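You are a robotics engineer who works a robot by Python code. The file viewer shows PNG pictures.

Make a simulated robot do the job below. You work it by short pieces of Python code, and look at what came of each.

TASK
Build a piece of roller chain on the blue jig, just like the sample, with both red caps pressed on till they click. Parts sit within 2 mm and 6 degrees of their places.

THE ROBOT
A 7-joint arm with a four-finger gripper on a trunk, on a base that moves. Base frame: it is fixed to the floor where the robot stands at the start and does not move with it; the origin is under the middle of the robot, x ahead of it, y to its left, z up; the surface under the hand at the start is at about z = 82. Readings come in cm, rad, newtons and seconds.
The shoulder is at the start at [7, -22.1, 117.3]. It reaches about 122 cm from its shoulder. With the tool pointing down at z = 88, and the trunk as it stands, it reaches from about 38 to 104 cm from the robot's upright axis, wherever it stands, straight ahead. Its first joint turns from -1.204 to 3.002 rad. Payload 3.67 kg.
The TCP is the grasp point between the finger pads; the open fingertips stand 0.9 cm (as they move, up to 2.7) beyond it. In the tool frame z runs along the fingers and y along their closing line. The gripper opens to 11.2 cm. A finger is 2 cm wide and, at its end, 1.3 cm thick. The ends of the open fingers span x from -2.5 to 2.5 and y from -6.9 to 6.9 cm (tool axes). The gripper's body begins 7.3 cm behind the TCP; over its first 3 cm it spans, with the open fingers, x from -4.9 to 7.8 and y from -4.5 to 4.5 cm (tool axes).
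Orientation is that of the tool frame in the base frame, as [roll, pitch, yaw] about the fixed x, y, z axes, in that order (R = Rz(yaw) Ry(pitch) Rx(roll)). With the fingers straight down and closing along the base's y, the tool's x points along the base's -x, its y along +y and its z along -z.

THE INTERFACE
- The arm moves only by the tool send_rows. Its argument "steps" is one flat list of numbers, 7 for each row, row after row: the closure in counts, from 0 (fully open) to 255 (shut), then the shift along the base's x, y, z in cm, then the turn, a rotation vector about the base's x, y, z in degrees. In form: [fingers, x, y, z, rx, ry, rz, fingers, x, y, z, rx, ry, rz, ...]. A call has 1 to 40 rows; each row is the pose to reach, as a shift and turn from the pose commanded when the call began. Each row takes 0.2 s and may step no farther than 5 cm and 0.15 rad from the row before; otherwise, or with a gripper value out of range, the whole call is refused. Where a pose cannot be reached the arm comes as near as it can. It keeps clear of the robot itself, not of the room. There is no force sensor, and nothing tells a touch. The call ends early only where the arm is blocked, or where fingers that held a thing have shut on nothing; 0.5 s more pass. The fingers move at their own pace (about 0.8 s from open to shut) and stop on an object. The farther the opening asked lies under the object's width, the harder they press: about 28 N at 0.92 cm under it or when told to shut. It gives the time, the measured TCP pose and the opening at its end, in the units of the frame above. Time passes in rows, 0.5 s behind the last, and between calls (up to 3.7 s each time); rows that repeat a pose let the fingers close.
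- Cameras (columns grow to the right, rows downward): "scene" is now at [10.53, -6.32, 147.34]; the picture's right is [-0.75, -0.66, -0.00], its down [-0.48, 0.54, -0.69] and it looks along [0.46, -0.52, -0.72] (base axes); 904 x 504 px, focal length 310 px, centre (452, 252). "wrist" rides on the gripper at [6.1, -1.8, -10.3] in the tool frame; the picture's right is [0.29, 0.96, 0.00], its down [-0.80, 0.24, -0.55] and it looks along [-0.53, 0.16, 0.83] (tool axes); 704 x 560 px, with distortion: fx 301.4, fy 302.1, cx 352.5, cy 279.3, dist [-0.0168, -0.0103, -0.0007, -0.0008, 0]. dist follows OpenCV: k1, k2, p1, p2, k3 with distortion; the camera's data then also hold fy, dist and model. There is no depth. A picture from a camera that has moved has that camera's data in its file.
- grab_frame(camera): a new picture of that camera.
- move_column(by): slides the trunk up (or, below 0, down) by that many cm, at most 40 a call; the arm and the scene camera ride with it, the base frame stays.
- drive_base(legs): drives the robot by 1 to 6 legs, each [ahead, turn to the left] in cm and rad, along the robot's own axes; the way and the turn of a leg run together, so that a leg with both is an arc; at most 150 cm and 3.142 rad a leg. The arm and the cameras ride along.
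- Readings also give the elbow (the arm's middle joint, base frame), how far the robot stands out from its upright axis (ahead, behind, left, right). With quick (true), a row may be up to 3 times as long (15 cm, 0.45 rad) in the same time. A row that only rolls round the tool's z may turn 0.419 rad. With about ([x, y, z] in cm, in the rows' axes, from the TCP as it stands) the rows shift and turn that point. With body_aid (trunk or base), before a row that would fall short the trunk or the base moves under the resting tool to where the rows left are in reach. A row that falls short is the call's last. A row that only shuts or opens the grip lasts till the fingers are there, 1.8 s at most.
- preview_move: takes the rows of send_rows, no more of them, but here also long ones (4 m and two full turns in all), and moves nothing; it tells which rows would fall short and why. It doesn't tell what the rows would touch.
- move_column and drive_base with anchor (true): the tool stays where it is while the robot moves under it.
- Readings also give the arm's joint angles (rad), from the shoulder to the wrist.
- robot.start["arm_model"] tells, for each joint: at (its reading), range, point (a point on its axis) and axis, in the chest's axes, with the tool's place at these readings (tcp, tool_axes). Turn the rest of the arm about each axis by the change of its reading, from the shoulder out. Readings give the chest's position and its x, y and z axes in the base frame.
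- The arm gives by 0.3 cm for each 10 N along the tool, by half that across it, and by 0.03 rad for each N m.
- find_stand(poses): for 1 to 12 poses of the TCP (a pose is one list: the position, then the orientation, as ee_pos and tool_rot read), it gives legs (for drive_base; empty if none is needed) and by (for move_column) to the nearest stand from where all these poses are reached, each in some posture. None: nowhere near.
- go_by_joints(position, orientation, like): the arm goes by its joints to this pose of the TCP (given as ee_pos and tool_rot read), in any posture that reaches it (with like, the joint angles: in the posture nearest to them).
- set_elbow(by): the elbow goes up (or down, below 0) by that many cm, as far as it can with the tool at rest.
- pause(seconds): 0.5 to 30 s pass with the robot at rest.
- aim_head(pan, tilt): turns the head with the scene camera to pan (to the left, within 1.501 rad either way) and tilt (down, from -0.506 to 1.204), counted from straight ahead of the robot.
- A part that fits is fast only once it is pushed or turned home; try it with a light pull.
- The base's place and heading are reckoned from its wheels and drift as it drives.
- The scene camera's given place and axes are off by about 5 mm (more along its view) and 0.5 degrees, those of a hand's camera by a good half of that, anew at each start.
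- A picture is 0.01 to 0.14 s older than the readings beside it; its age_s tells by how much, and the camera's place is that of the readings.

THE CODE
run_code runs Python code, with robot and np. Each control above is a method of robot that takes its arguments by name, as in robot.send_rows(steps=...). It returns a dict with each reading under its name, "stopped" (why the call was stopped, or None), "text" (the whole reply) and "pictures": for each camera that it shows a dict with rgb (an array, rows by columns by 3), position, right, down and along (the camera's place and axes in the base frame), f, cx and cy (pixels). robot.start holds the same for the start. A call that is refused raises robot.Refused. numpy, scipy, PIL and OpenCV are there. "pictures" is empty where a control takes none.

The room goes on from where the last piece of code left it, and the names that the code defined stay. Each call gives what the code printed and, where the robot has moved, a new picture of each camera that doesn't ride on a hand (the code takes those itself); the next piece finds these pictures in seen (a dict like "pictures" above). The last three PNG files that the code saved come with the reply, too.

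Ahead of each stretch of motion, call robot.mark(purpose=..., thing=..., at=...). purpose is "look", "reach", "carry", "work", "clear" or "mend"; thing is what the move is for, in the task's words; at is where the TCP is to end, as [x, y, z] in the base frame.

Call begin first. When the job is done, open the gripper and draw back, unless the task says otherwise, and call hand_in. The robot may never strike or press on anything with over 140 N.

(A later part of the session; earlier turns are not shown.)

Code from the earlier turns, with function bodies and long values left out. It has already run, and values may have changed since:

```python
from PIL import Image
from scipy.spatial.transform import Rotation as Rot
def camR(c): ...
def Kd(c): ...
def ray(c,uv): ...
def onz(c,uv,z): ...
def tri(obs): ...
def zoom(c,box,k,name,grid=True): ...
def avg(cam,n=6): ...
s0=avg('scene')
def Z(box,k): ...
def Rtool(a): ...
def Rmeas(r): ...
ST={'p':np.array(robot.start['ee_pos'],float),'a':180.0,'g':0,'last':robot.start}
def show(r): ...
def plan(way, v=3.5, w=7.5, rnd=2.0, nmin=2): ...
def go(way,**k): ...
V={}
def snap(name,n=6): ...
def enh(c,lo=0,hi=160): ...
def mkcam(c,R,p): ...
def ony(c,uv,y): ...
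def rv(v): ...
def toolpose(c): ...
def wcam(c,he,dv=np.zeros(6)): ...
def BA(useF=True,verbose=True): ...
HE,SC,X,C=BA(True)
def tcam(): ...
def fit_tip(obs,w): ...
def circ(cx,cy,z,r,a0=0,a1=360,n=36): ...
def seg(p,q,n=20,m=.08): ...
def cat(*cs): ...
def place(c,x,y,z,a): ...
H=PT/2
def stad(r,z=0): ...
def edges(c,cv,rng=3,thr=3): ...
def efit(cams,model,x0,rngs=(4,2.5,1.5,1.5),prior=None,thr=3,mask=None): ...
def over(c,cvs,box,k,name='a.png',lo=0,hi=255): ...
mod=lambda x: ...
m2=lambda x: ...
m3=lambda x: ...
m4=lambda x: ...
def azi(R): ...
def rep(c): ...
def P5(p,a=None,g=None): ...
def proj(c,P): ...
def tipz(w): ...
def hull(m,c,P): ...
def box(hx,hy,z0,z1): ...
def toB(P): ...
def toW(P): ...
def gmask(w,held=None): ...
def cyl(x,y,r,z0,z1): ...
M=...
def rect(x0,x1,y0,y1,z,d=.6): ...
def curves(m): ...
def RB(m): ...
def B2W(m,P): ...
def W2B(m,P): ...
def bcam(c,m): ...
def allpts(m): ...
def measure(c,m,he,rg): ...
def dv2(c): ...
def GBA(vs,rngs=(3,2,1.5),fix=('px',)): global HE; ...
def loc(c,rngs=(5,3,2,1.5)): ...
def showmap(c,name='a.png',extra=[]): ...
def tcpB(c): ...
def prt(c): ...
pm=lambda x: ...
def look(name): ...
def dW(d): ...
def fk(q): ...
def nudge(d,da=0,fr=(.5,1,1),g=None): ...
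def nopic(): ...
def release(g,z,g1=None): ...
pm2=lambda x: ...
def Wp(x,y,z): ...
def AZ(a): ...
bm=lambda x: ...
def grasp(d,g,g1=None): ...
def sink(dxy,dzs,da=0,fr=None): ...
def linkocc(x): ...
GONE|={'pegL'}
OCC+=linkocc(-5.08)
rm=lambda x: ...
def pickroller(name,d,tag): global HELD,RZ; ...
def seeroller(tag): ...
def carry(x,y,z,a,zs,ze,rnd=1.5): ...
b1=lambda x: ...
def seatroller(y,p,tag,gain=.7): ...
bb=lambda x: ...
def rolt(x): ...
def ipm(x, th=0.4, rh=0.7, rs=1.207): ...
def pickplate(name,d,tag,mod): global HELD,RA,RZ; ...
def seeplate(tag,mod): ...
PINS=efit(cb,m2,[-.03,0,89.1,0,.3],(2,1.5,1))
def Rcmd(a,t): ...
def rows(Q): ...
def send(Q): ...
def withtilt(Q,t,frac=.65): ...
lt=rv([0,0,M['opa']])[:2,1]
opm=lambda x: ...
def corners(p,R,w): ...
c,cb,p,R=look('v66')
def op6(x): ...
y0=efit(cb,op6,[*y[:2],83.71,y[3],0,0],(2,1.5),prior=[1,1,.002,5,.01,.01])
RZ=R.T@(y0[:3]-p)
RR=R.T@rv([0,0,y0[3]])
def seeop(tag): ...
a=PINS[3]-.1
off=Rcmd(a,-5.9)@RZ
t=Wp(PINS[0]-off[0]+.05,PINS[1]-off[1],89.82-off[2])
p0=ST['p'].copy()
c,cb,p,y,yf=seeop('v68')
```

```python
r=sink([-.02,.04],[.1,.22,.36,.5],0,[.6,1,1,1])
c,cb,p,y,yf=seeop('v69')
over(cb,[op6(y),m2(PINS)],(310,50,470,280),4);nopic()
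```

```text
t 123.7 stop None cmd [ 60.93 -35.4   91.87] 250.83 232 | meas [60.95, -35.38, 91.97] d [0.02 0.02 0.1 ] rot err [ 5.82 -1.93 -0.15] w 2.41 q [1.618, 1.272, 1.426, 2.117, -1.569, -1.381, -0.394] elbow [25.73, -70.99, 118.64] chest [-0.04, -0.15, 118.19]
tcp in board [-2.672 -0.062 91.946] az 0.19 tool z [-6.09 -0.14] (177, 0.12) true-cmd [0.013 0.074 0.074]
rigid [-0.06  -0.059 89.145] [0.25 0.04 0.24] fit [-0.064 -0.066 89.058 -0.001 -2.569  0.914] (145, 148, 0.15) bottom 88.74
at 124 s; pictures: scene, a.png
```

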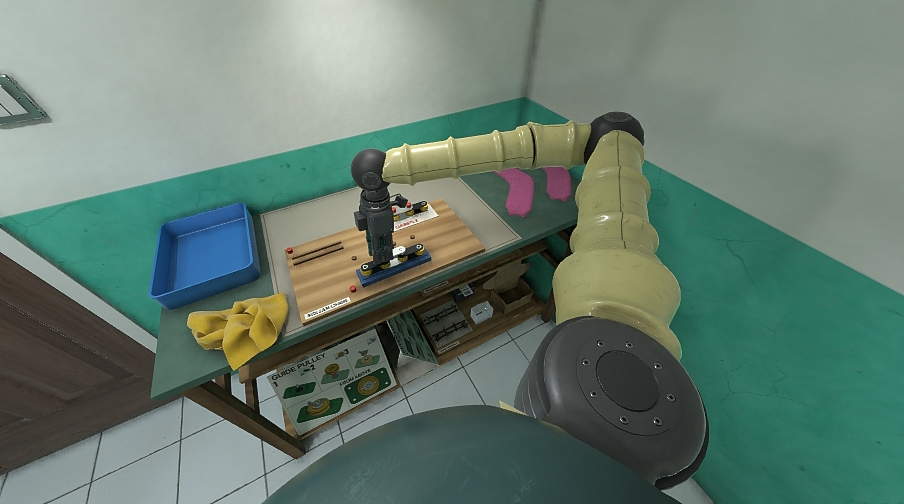

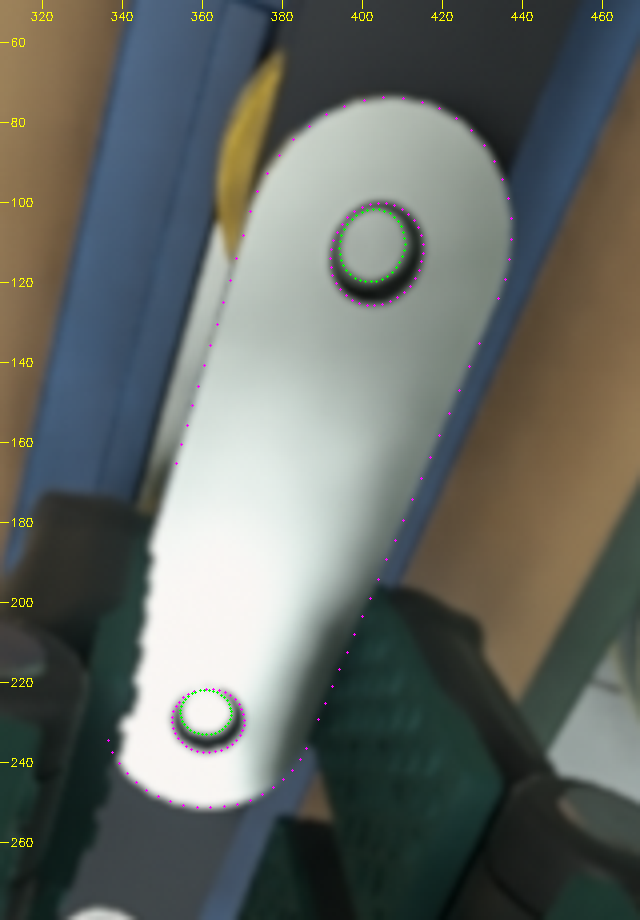

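```python
r=sink([.035,.05],[.25,.65,.98,1.08],0,[.6,1,1,1])
c,cb,p,y,yf=seeop('v70')
over(cb,[op6(y),m2(PINS)],(310,50,470,280),4);nopic()
# sample cap, for the seated height
cs=loc(V['v64']);print('sample',W2B(M,X['scap1']),W2B(M,X['scap2']),W2B(M,X['sb1']),W2B(M,X['sb2']))
zoom(enh(V['v64'],0,220),(120,250,230,350),8,'b.png')
zoom(enh(V['v5'],0,160),(455,175,530,245),10,'c.png')
```

```text
t 124.6 stop None cmd [ 60.96 -35.45  90.79] 250.83 232 | meas [60.96, -35.44, 90.96] d [-0.    0.01  0.17] rot err [ 5.82 -1.93 -0.15] w 2.41 q [1.609, 1.272, 1.414, 2.115, -1.581, -1.363, -0.396] elbow [25.89, -70.77, 118.15] chest [-0.04, -0.15, 118.19]
tcp in board [-2.571 -0.005 90.911] az 0.16 tool z [-6.12 -0.2 ] (169, 0.15) true-cmd [-0.002  0.01   0.119]
rigid [ 0.039 -0.006 88.108] [ 0.22 -0.02  0.27] fit [ 0.038 -0.014 88.082  0.058 -0.205  0.873] (133, 148, 0.14) bottom 87.71
sample [12.61696841 18.51663746 88.06531976] [ 7.55310097 18.53007427 88.02076524] [17.68412276 18.65549697 86.27428   ] [ 2.44068432 18.67126379 86.3013157 ]
at 125 s; pictures: scene, a.png, b.png, c.png
```

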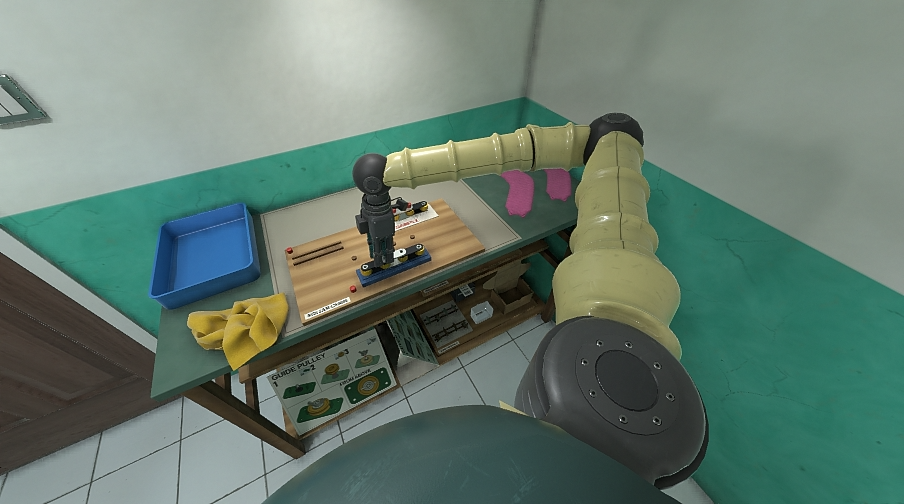

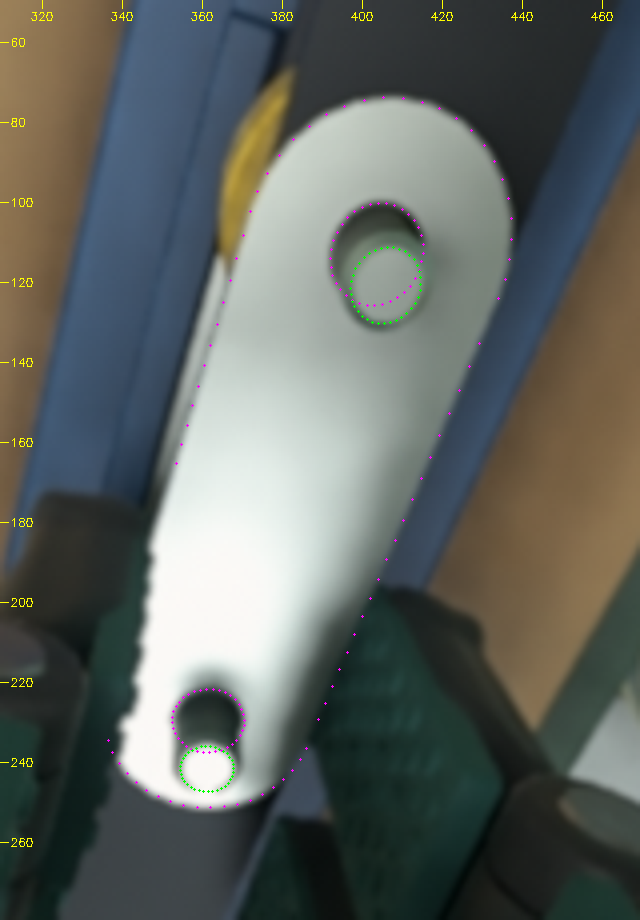

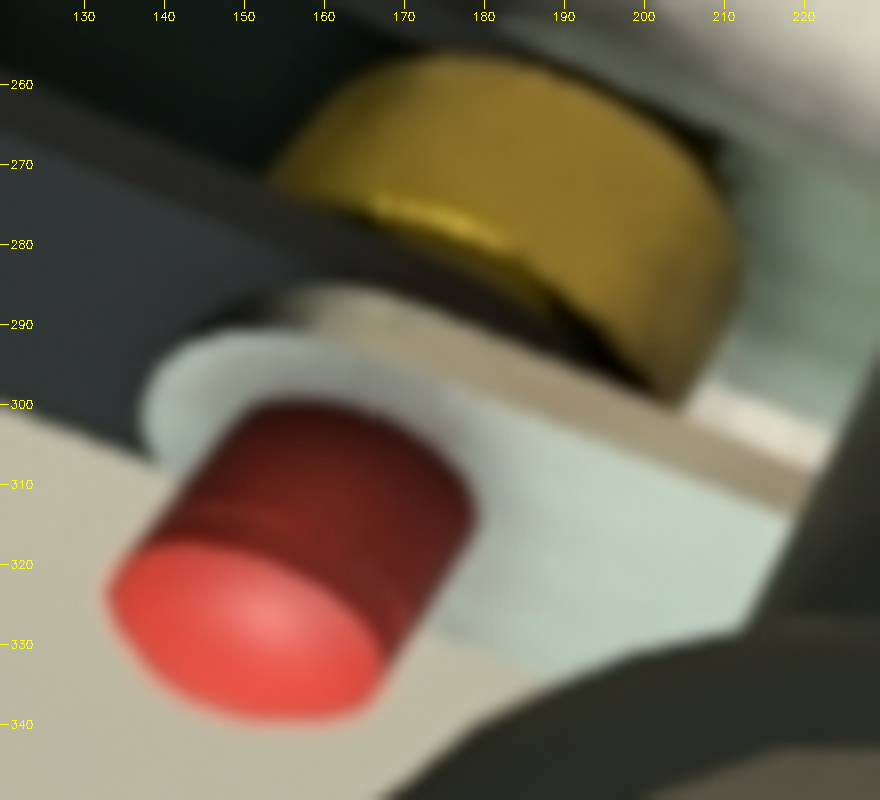

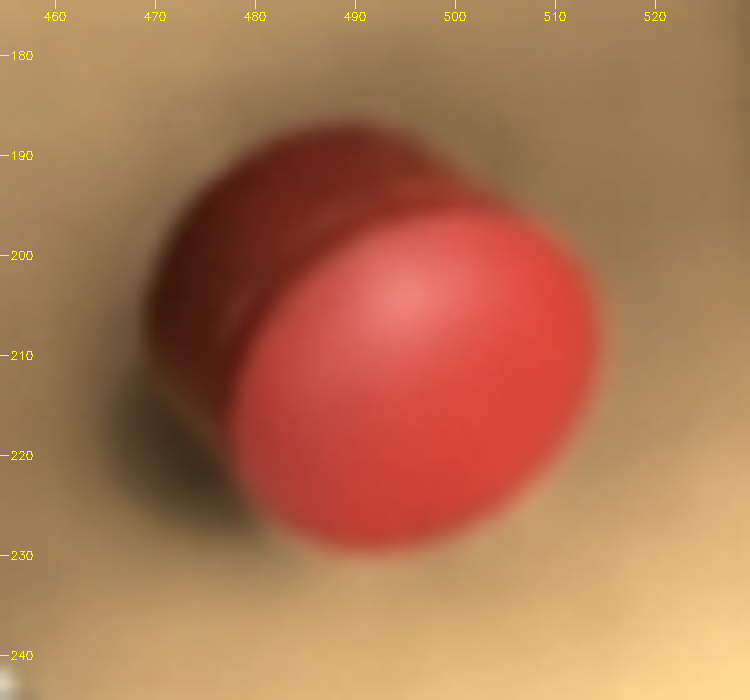

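```python
robot.mark(purpose='clear',thing='light outer plate on the pins',at=[*ST['p'][:2],93.0])
r=release(184,93.0,190);HELD=None
OCC.append(np.r_[cyl(-H,0,1.25,87.6,88.1),cyl(H,0,1.25,87.6,88.1)])
c,cb,p,R=look('v71')
y=efit(cb,op6,[0,0,88.07,0,0,0],(3,2,1.5,1));print('outer plate',y.round(3),efit.info)
PINS=efit(cb,m2,PINS,(2,1.5,1));print('pins',PINS.round(3),efit.info)
over(cb,[op6(y),m2(PINS)],(300,50,470,310),4,'b.png')
t=Wp(M['capNx']-1.5+.06,M['capNy'],86.38);a=AZ(0)
robot.mark(purpose='reach',thing='first red cap',at=t.tolist())
r=send(withtilt(plan([((t[0],t[1],92.2),a,184),(t,a,184)],v=2.7,rnd=1.3),0,.55))
c,cb,p,R=look('v72')
y=efit(cb,m4,[M['capNx'],M['capNy'],M['kz'],.744],(3,2,1.5),prior=[1,1,.005,.05]);print(y.round(3),efit.info,'in tool',(R.T@(y[:3]-p)).round(3))
```

```text
t 126.5 stop None cmd [ 60.96 -35.45  93.  ] 250.83 184 | meas [60.93, -35.36, 93.07] d [-0.03  0.09  0.07] rot err [ 5.78 -1.86 -0.14] w 3.13 q [1.644, 1.276, 1.421, 2.117, -1.55, -1.393, -0.4] elbow [25.47, -70.94, 118.92] chest [-0.04, -0.15, 118.19]
tcp in board [-2.544  0.058 93.125] az 0.17 tool z [-6.18 -0.17] (203, 0.11) true-cmd [ 0.046 -0.037  0.126]
outer plate [ 0.039  0.006 88.088  0.216  0.553 -0.146] (131, 148, 0.1)
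pins [-0.011 -0.021 88.975  0.263  0.286] (72, 72, 0.14)
t 128.8 stop None cmd [ 62.44 -24.05  86.39] 250.48 184 | meas [62.53, -24.01, 86.46] d [0.09 0.04 0.07] rot err [ 0.26 -0.13  0.2 ] w 3.13 q [1.566, 1.012, 1.37, 2.098, -1.677, -1.393, -0.138] elbow [37.77, -64.32, 117.42] chest [-0.05, -0.13, 118.21]
tcp in board [-13.816  -2.331  86.48 ] az 0.2 tool z [-0.15  0.05] (99, 0.12) true-cmd [ 0.087 -0.014  0.1  ]
[-12.362  -2.41   84.515   0.744] (36, 36, 0.06) in tool [1.459 0.086 1.961]
at 129 s; pictures: scene, b.png, w.png
```

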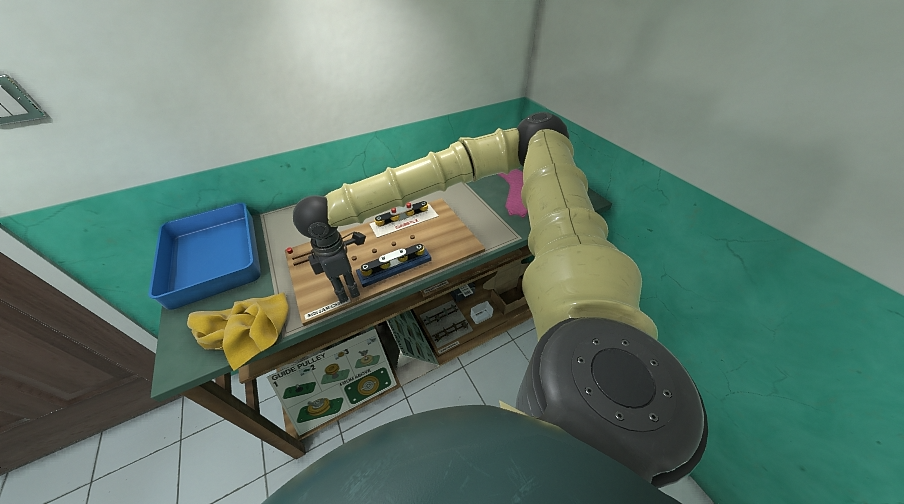

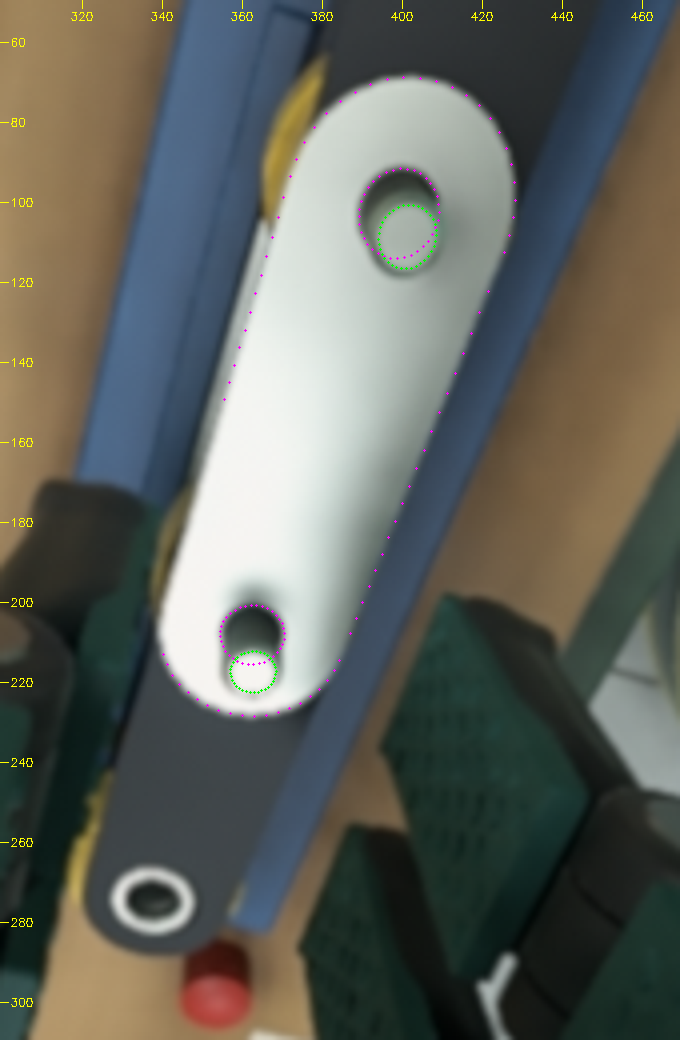

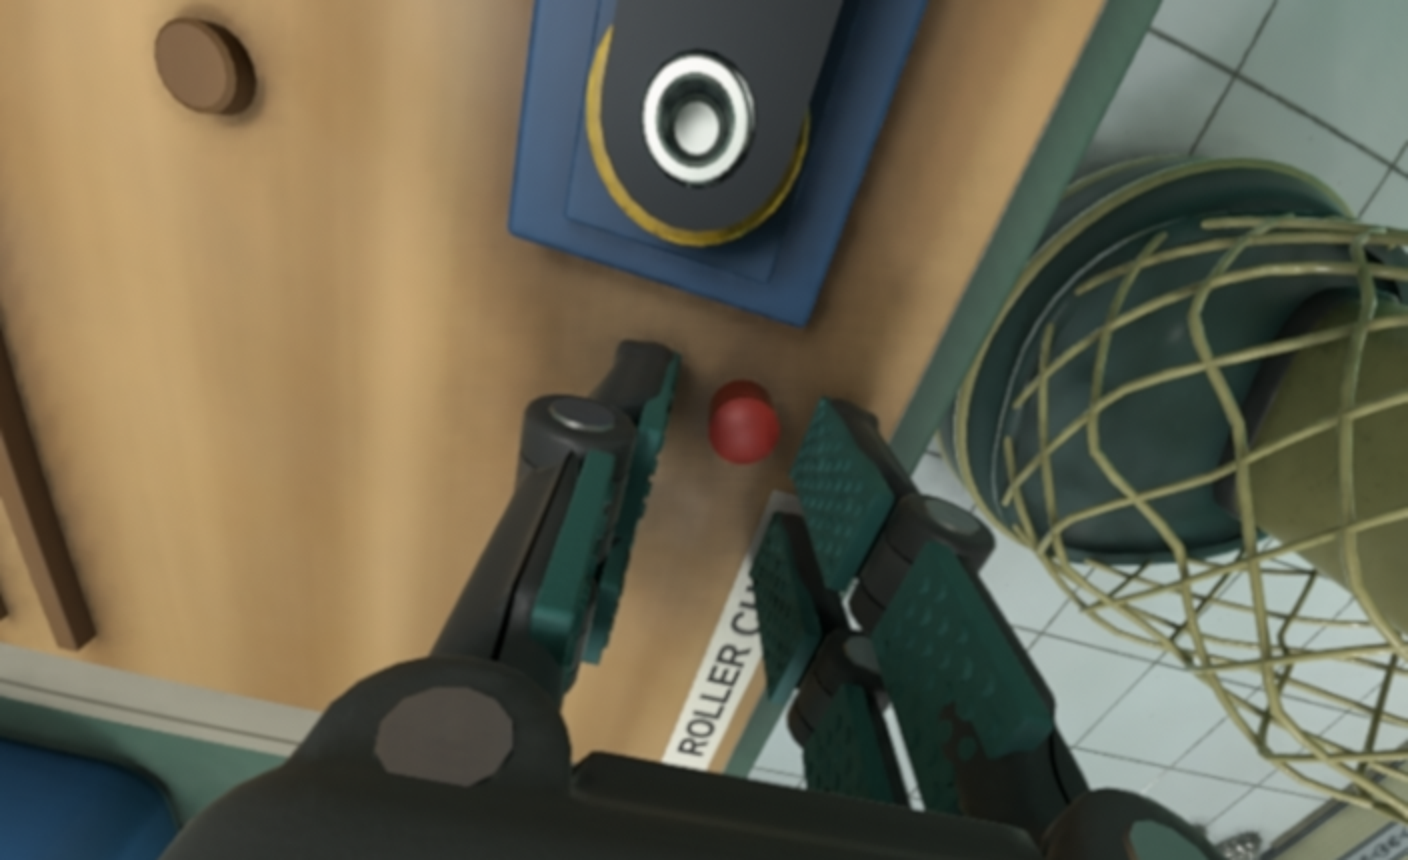

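```python
CH=1.25
def capm(x): return cat(circ(x[0],x[1],x[2],.744,-175,25,30),circ(x[0],x[1],x[2]-CH,.744,-60,25,10))
def capt(x): return circ(x[0],x[1],x[2],.744,-175,25,30)
def cap5(x):
    cv=cat(circ(0,0,0,.744,-175,25,30),circ(0,0,-CH,.744,-60,25,14));R_=rv([0,x[3],0]);return cv[0]@R_.T+x[:3],cv[1]@R_.T
def pickcap(name,d,tag):
    global HELD,RZ
    p=ST['p']+dW(d);r=send([P5(p,g=200),P5(p,g=222),P5(p,g=250)])
    GONE.add(name);HELD=[cyl(1.5,0,.8,1.9,3.3)]
    c,cb,p,R=look(tag);q=p+R@[1.5,0,1.95]
    y=efit(cb,capt,[q[0],q[1],M['kz']],(4,2,1.5),prior=[1,1,.003]);RZ=R.T@(y-p);print(y.round(3),efit.info,'in tool',RZ.round(3),'tilt',efit(cb,cap5,[*y,0],(3,2,1.5),prior=[1,1,.003,30],thr=1.5).round(2))
    over(cb,[capm(y)],(320,160,430,260),6,'b.png',0,170)
    assert 1.3<r['gripper_width']<1.6
    return c,cb,y
def seecap(tag):
    c,cb,p,R=look(tag);q=p+R@RZ
    y=efit(cb,cap5,[*q,0],(3,2,1.5),prior=[1,1,.003,30],thr=1.5);print('cap rigid',q.round(3),'fit',y.round(3),efit.info,'bottom',round(q[2]-CH,2));return c,cb,p,y
c,cb,y=pickcap('capN',[-.02,-.06,0],'v73')
TG=np.array([2.535,-.005])
robot.mark(purpose='carry',thing='first red cap onto the right pin',at=Wp(TG[0]-RZ[0],TG[1],91.9).tolist())
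r=carry(TG[0]-RZ[0]+.03,TG[1]+RZ[1]-.04,89.35+CH+RZ[2],AZ(0),93.6,94,1.1)
c,cb,p,y=seecap('v74')
over(cb,[cap5(y),m2([0,-.015,89.06,.3,.3]),op6([.039,.006,88.08,.2,0,0])],(300,150,440,350),5,'a.png')
```

```text
t 130.4 stop None cmd [ 62.39 -24.01  86.39] 250.48 250 | meas [62.55, -23.87, 86.41] d [0.16 0.14 0.02] rot err [ 0.28 -0.06  0.2 ] w 1.48 q [1.567, 1.011, 1.37, 2.098, -1.676, -1.391, -0.138] elbow [37.59, -64.3, 117.46] chest [-0.05, -0.13, 118.21]
tcp in board [-13.893  -2.376  86.427] az 0.14 tool z [-0.2  -0.04] (71, 0.11) true-cmd [0.12  0.035 0.047]
[-12.352  -2.388  84.515] (30, 30, 0.08) in tool [1.547 0.015 1.907] tilt [-12.35  -2.38  84.51   0.99]
t 132.7 stop None cmd [ 59.74 -38.82  92.51] 250.48 250 | meas [59.62, -38.62, 92.48] d [-0.12  0.2  -0.03] rot err [0.32 0.04 0.2 ] w 1.48 q [1.686, 1.297, 1.37, 2.124, -1.59, -1.475, -0.41] elbow [24.54, -71.26, 119.37] chest [0.04, -0.04, 117.81]
tcp in board [ 0.893 -0.163 92.46 ] az 0.25 tool z [-0.26 -0.12] (186, 0.12) true-cmd [-0.084  0.162 -0.047]
cap rigid [ 2.432 -0.175 90.546] fit [ 2.43  -0.179 90.546  0.703] (41, 44, 0.19) bottom 89.3
at 133 s; pictures: scene, b.png, w.png, a.png
```

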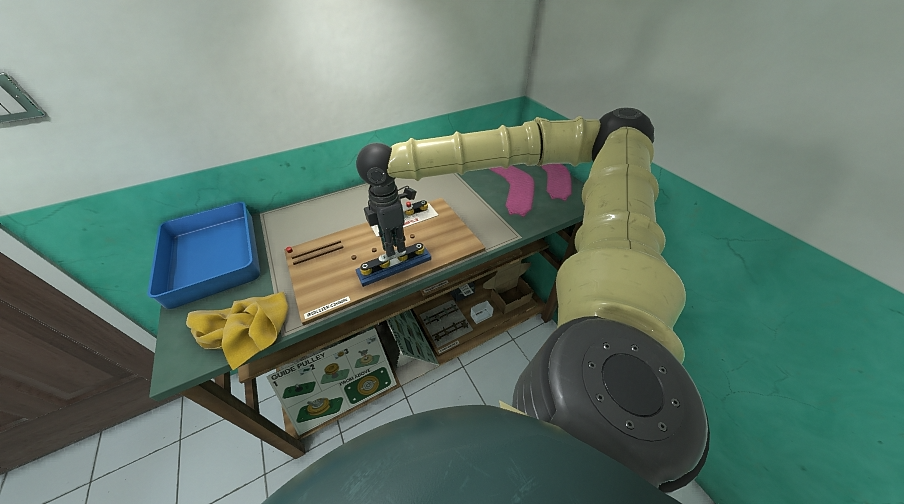

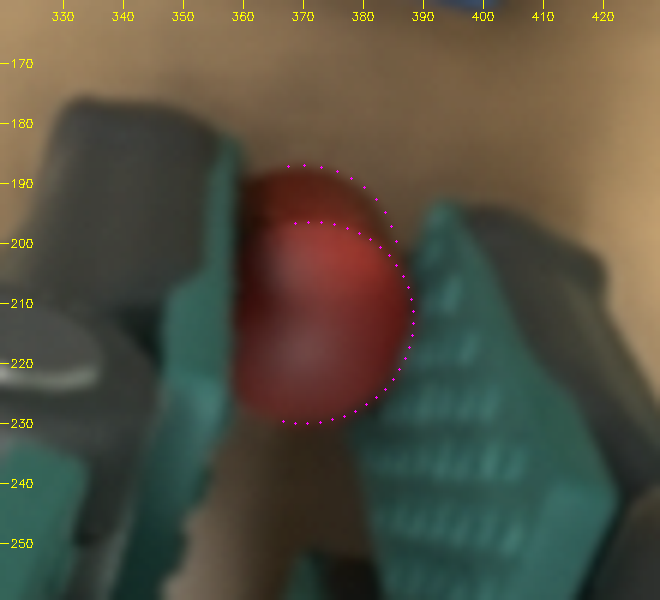

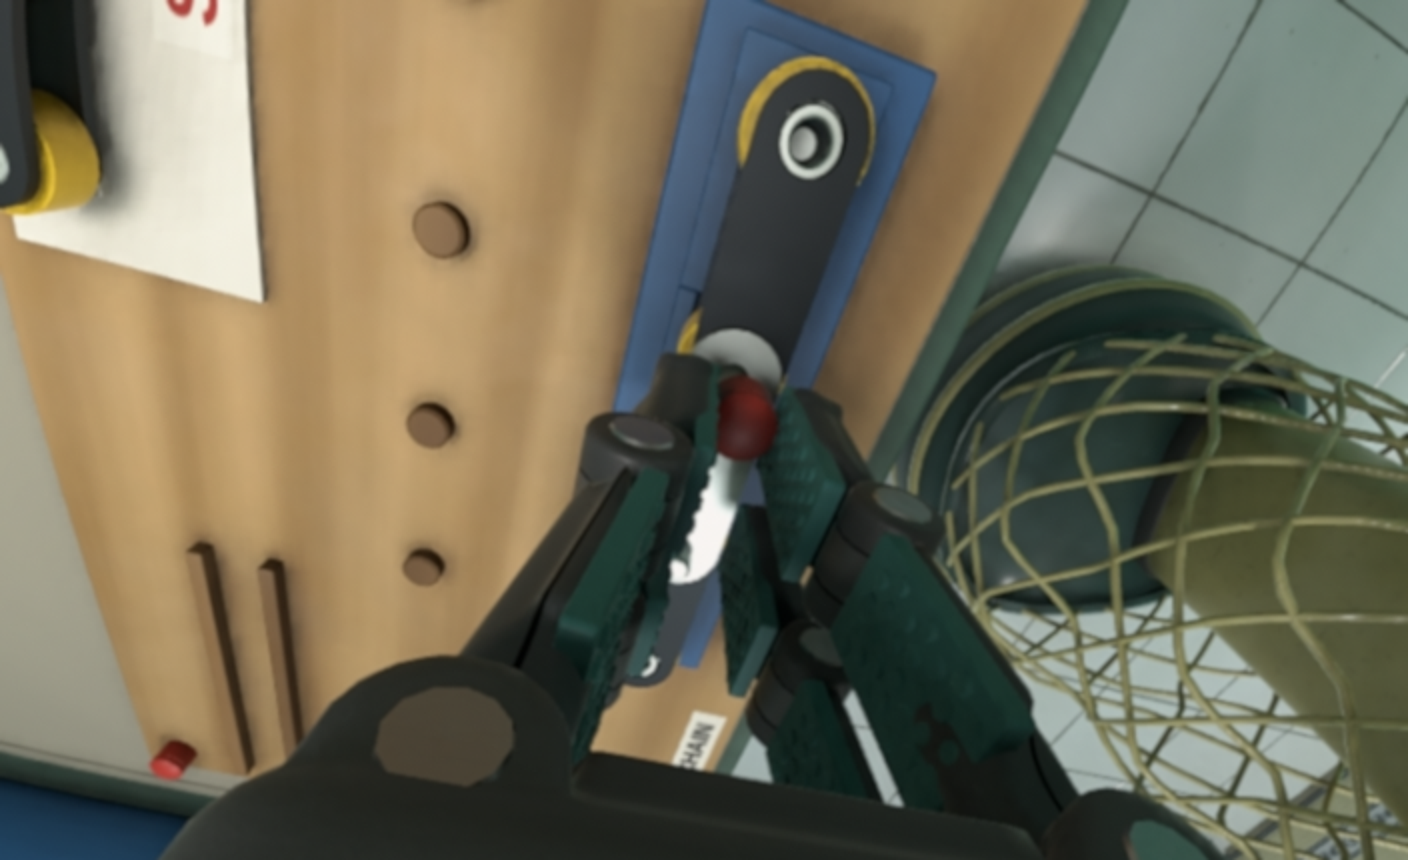

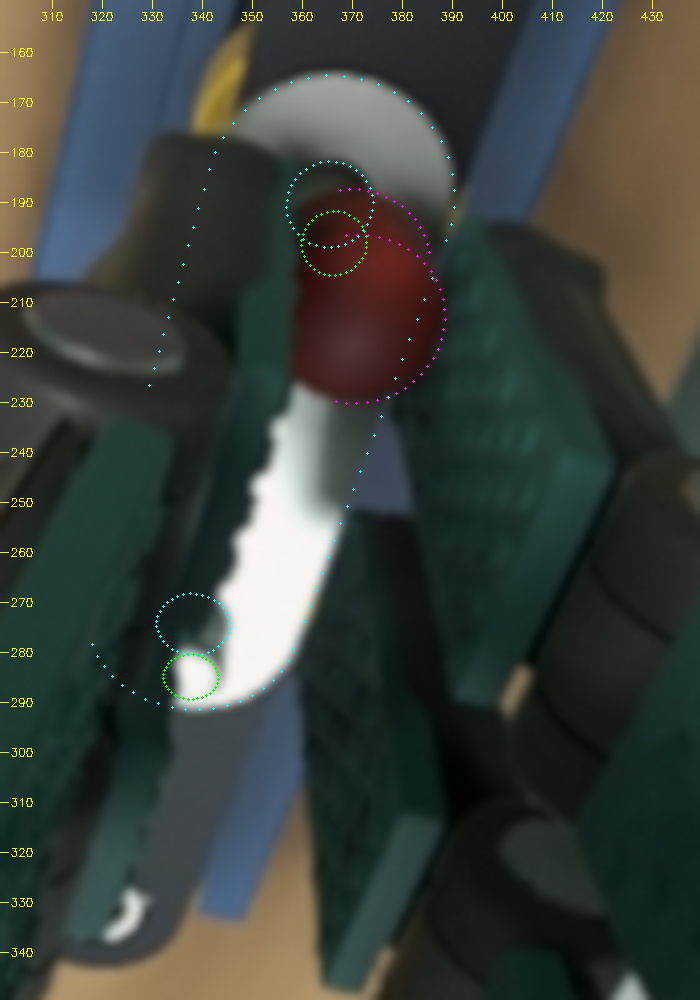

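```python
r=nudge([*((TG-y[:2])*.7),-.13],0,fr=(.35,.75,1,1))
c,cb,p,y=seecap('v75');nopic()
```

```text
t 133.8 stop None cmd [ 59.83 -38.93  92.38] 250.48 250 | meas [59.89, -38.77, 92.41] d [0.06 0.16 0.03] rot err [ 0.28 -0.06  0.2 ] w 1.48 q [1.686, 1.297, 1.368, 2.119, -1.59, -1.473, -0.415] elbow [24.54, -71.26, 119.37] chest [0.02, -0.04, 117.81]
tcp in board [ 1.01   0.089 92.459] az 0.22 tool z [-0.24 -0.01] (181, 0.11) true-cmd [0.025 0.077 0.082]
cap rigid [ 2.549  0.08  90.546] fit [ 2.55   0.082 90.546 -0.644] (41, 44, 0.2) bottom 89.3
at 134 s; pictures: scene
```

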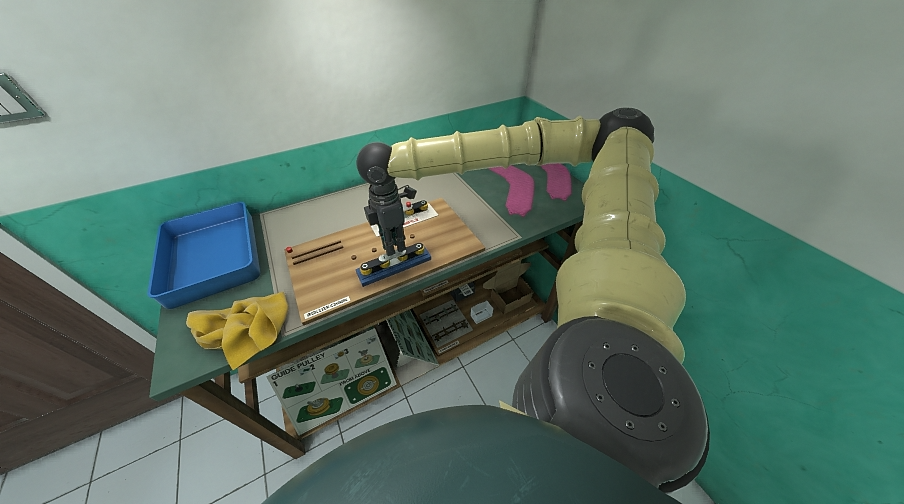

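```python
r=sink([0,-.05],[.12,.25,.42,.58],0,[.4,.8,1,1])
c,cb,p,y=seecap('v76');nopic()
over(cb,[cap5(y),m2([0,-.015,89.06,.3,.3]),op6([.039,.006,88.08,.2,0,0])],(320,150,420,310),5,'a.png')
```

```text
t 135.0 stop None cmd [ 59.78 -38.91  91.8 ] 250.48 250 | meas [59.66, -39.0, 91.87] d [-0.12 -0.09  0.07] rot err [ 0.28 -0.06  0.2 ] w 1.48 q [1.682, 1.299, 1.363, 2.119, -1.597, -1.464, -0.415] elbow [24.52, -71.5, 119.15] chest [0.02, -0.02, 117.81]
tcp in board [ 1.067  0.016 91.921] az 0.21 tool z [-0.27 -0.04] (179, 0.14) true-cmd [-0.016  0.032  0.125]
cap rigid [ 2.605  0.005 90.007] fit [ 2.603  0.002 90.007  1.004] (44, 44, 0.2) bottom 88.76
at 135 s; pictures: scene, a.png
```

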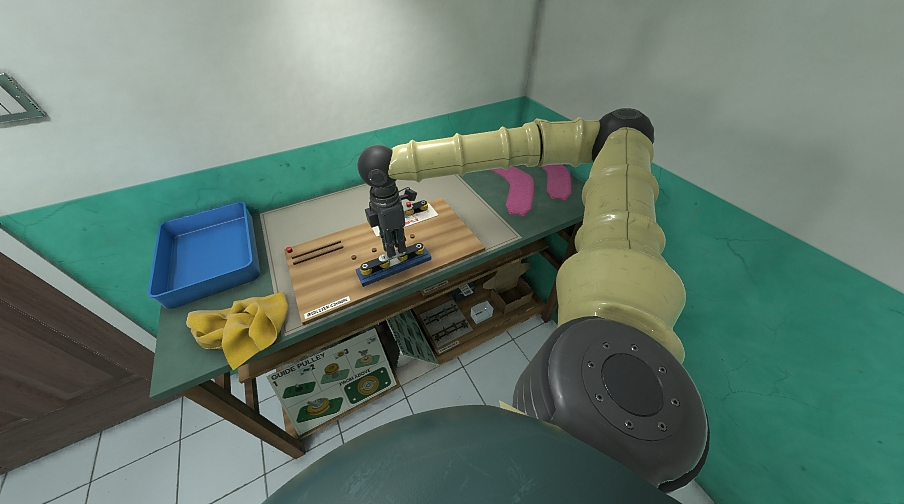

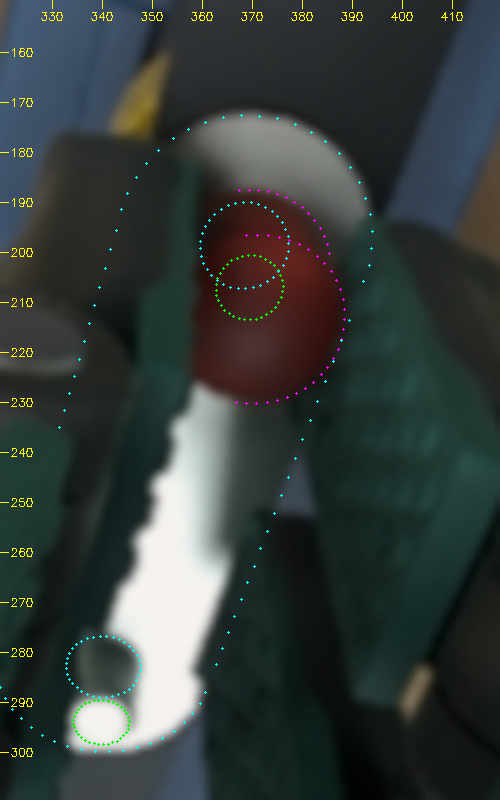

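```python
robot.mark(purpose='work',thing='first red cap, pressed on till it clicks',at=[*ST['p'][:2],91.3])
r=sink([-.04,0],[.25,.55,.85,1.1,1.1])
c,cb,p,y=seecap('v77');nopic()
over(cb,[cap5(y),m2([0,-.015,89.06,.3,.3]),op6([.039,.006,88.08,.2,0,0])],(320,150,420,310),5,'a.png')
```

```text
t 136.2 stop None cmd [ 59.79 -38.87  90.7 ] 250.48 250 | meas [59.78, -38.72, 91.19] d [-0.01  0.15  0.49] rot err [ 0.   -0.16  0.25] w 1.48 q [1.677, 1.295, 1.353, 2.119, -1.607, -1.456, -0.412] elbow [24.26, -71.21, 118.95] chest [0.0, 0.01, 117.82]
tcp in board [ 1.034 -0.021 91.247] az 0.21 tool z [-0.06  0.09] (172, 0.16) true-cmd [-0.053  0.037  0.551]
cap rigid [ 2.58  -0.028 89.339] fit [ 2.578 -0.022 89.339  1.16 ] (44, 44, 0.12) bottom 88.09
at 136 s; pictures: scene, a.png
```

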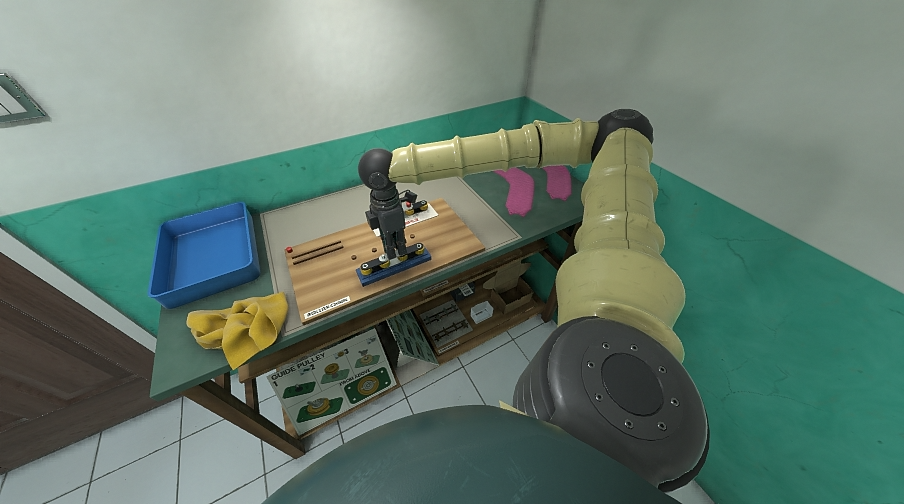

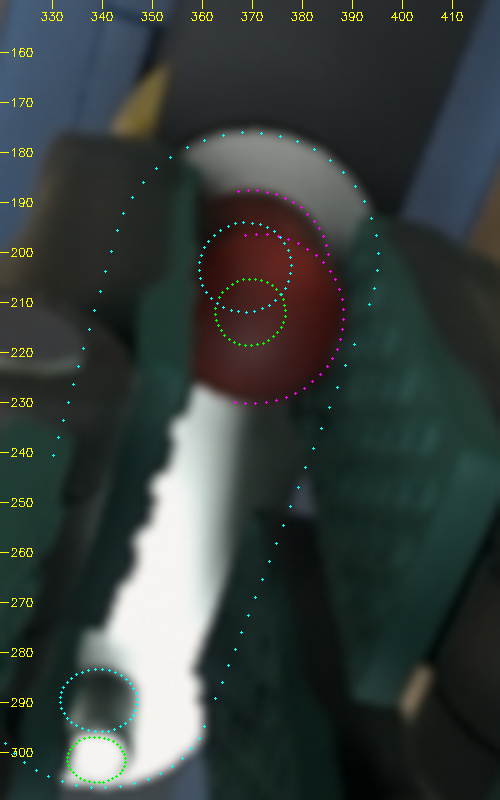

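```python
robot.mark(purpose='work',thing='first red cap, light pull to check it holds',at=[*ST['p'][:2],91.55])
r=sink([0,0],[-.35,-.7,-.85,-.85])
c,cb,p,y=seecap('v78');nopic()
def pair(a,b,box=(330,40,450,320),k=4):
    o=[]
    for v in(a,b):
        zoom(enh(V[v],0,200),box,k,'a.png');o.append(np.array(Image.open('a.png')))
    d=np.clip(128+2*(V[b]['rgb'].astype(int)-V[a]['rgb']),0,255).astype(np.uint8);zoom(d,box,k,'a.png');o.append(np.array(Image.open('a.png')))
    Image.fromarray(np.hstack(o)).save('a.png')
pair('v77','v78')
endm=lambda x:circ(x[0],x[1],x[2],1.212,-75,50,30)
for v in('v76','v77','v78'):
    print(v,'plate end',efit(loc(V[v]),endm,[2.58,.015,88.08],(4,2,1.5),prior=[1,1,.001]).round(3),efit(loc(V[v]),endm,[2.58,.015,88.08],(4,2,1.5),prior=[.001,1,10]).round(3),efit.info)
```

```text
t 137.1 stop None cmd [ 59.79 -38.87  91.55] 250.48 250 | meas [59.81, -38.9, 91.39] d [ 0.02 -0.03 -0.16] rot err [0.43 0.01 0.26] w 1.48 q [1.681, 1.299, 1.353, 2.117, -1.599, -1.454, -0.417] elbow [24.1, -71.45, 119.04] chest [0.05, -0.03, 117.8]
tcp in board [ 1.064  0.045 91.436] az 0.23 tool z [-0.4  -0.13] (175, 0.15) true-cmd [-0.    -0.013 -0.111]
cap rigid [ 2.598  0.032 89.518] fit [ 2.596  0.032 89.518  1.614] (44, 44, 0.11) bottom 88.27
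v76 plate end [ 2.592  0.01  88.08 ] [ 2.58   0.001 88.026] (27, 30, 0.04)
v77 plate end [ 2.593  0.001 88.08 ] [ 2.58  -0.009 88.022] (28, 30, 0.05)
v78 plate end [ 2.514  0.009 88.08 ] [ 2.58   0.056 88.355] (26, 30, 0.04)
at 137 s; pictures: scene, a.png
```

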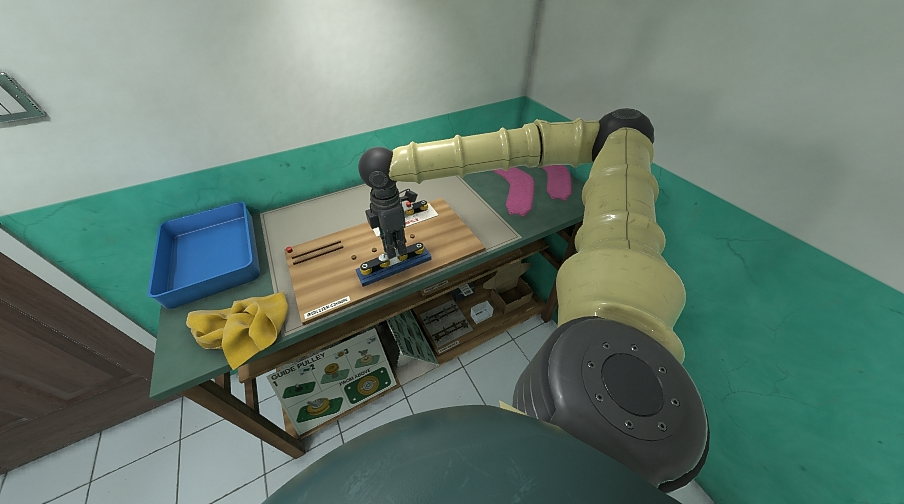

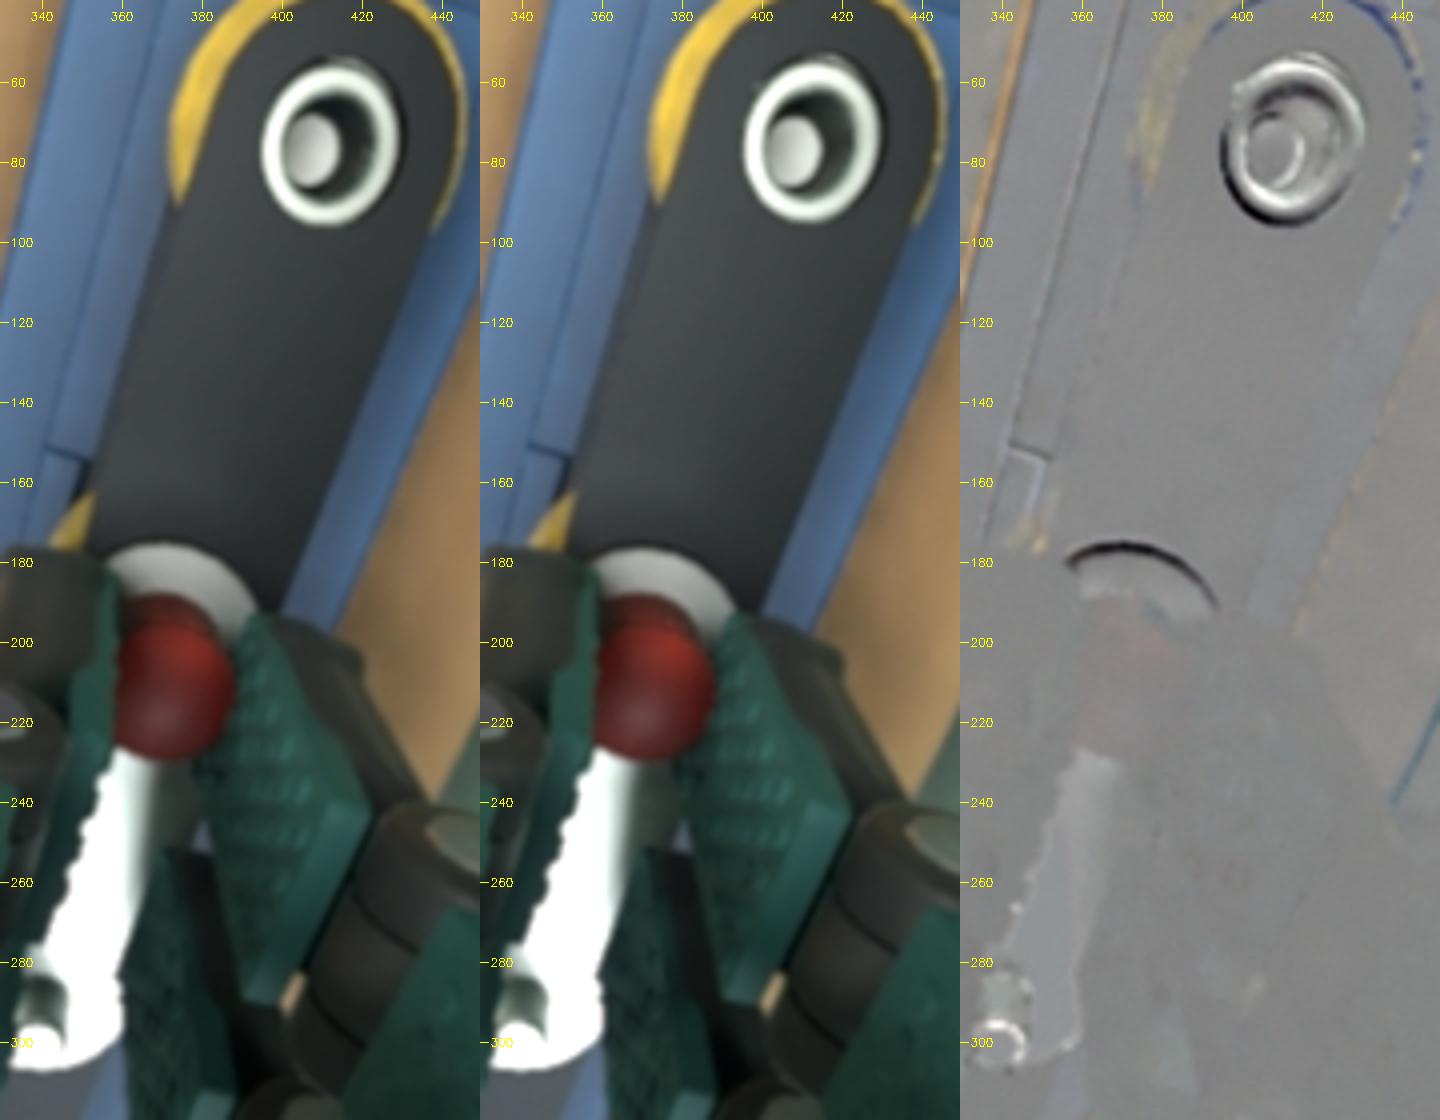

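```python
r=sink([-.02,-.01],[.3,.5])
robot.mark(purpose='clear',thing='first red cap on its pin',at=[*ST['p'][:2],93.3])
r=release(192,93.3,205);HELD=None
OCC.append(cyl(H,0,.8,88,89.4))
c,cb,p,R=look('v79')
y=efit(cb,op6,[0,0,88.07,0,0,0],(3,2,1.5,1));print('outer plate',y.round(3),efit.info)
k=efit(cb,m4,[2.54,0,89.35,.744],(3,2,1.5,1),prior=[1,1,1,.001]);print('cap',k.round(3),efit.info)
pl=efit(cb,m4,[-2.54,0,89.06,.3],(3,2,1.5,1),prior=[1,1,.002,.1]);print('pin L',pl.round(3),efit.info)
la=efit(cb,b1,[7.62,0,87.66,.44,.645],(3,2,1.5,1),prior=[1,1,.002,.01,.01]);print('bush RR',la.round(3))
over(cb,[op6(y),m4(k),m4(pl)],(290,30,460,360),4,'b.png');nopic()
sc=bcam(mkcam(s0,rv(SC[3:])@camR(s0),s0['position']+SC[:3]),M)
for uv in[(243,201),(257,273)]:
    print([onz(sc,uv,z).round(1) for z in(85,88,92)])
zoom(s0,(200,185,330,300),7,'a.png')
```

```text
t 137.8 stop None cmd [ 59.79 -38.85  91.05] 250.48 250 | meas [59.67, -38.91, 91.35] d [-0.12 -0.06  0.3 ] rot err [ 0.24 -0.18  0.25] w 1.48 q [1.62, 1.3, 1.408, 2.117, -1.62, -1.459, -0.415] elbow [24.71, -71.03, 118.7] chest [-0.12, -0.09, 118.36]
t 139.5 stop None cmd [ 59.79 -38.85  93.3 ] 250.48 192 | meas [59.65, -38.64, 93.33] d [-0.14  0.21  0.03] rot err [ 0.12 -0.01 -0.15] w 2.79 q [1.655, 1.299, 1.414, 2.121, -1.59, -1.494, -0.407] elbow [24.43, -71.29, 119.26] chest [-0.11, -0.13, 118.33]
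tcp in board [ 0.99  -0.04  93.334] az -0.17 tool z [-0.08 -0.06] (197, 0.11) true-cmd [-0.055  0.062  0.034]
outer plate [ 0.002  0.025 88.022  0.4    0.128  0.715] (119, 148, 0.15)
cap [ 2.587  0.024 89.259  0.744] (33, 36, 0.06)
pin L [-2.607 -0.023 89.06   0.439] (28, 36, 0.18)
bush RR [ 7.641 -0.007 87.66   0.458  0.637]
[array([-33.9,  49.3,  85. ]), array([-32.9,  44.2,  88. ]), array([-31.5,  37.3,  92. ])]
[array([-32.9,  13.2,  85. ]), array([-32. ,   9.8,  88. ]), array([-30.7,   5.3,  92. ])]
at 140 s; pictures: scene, b.png, a.png
```

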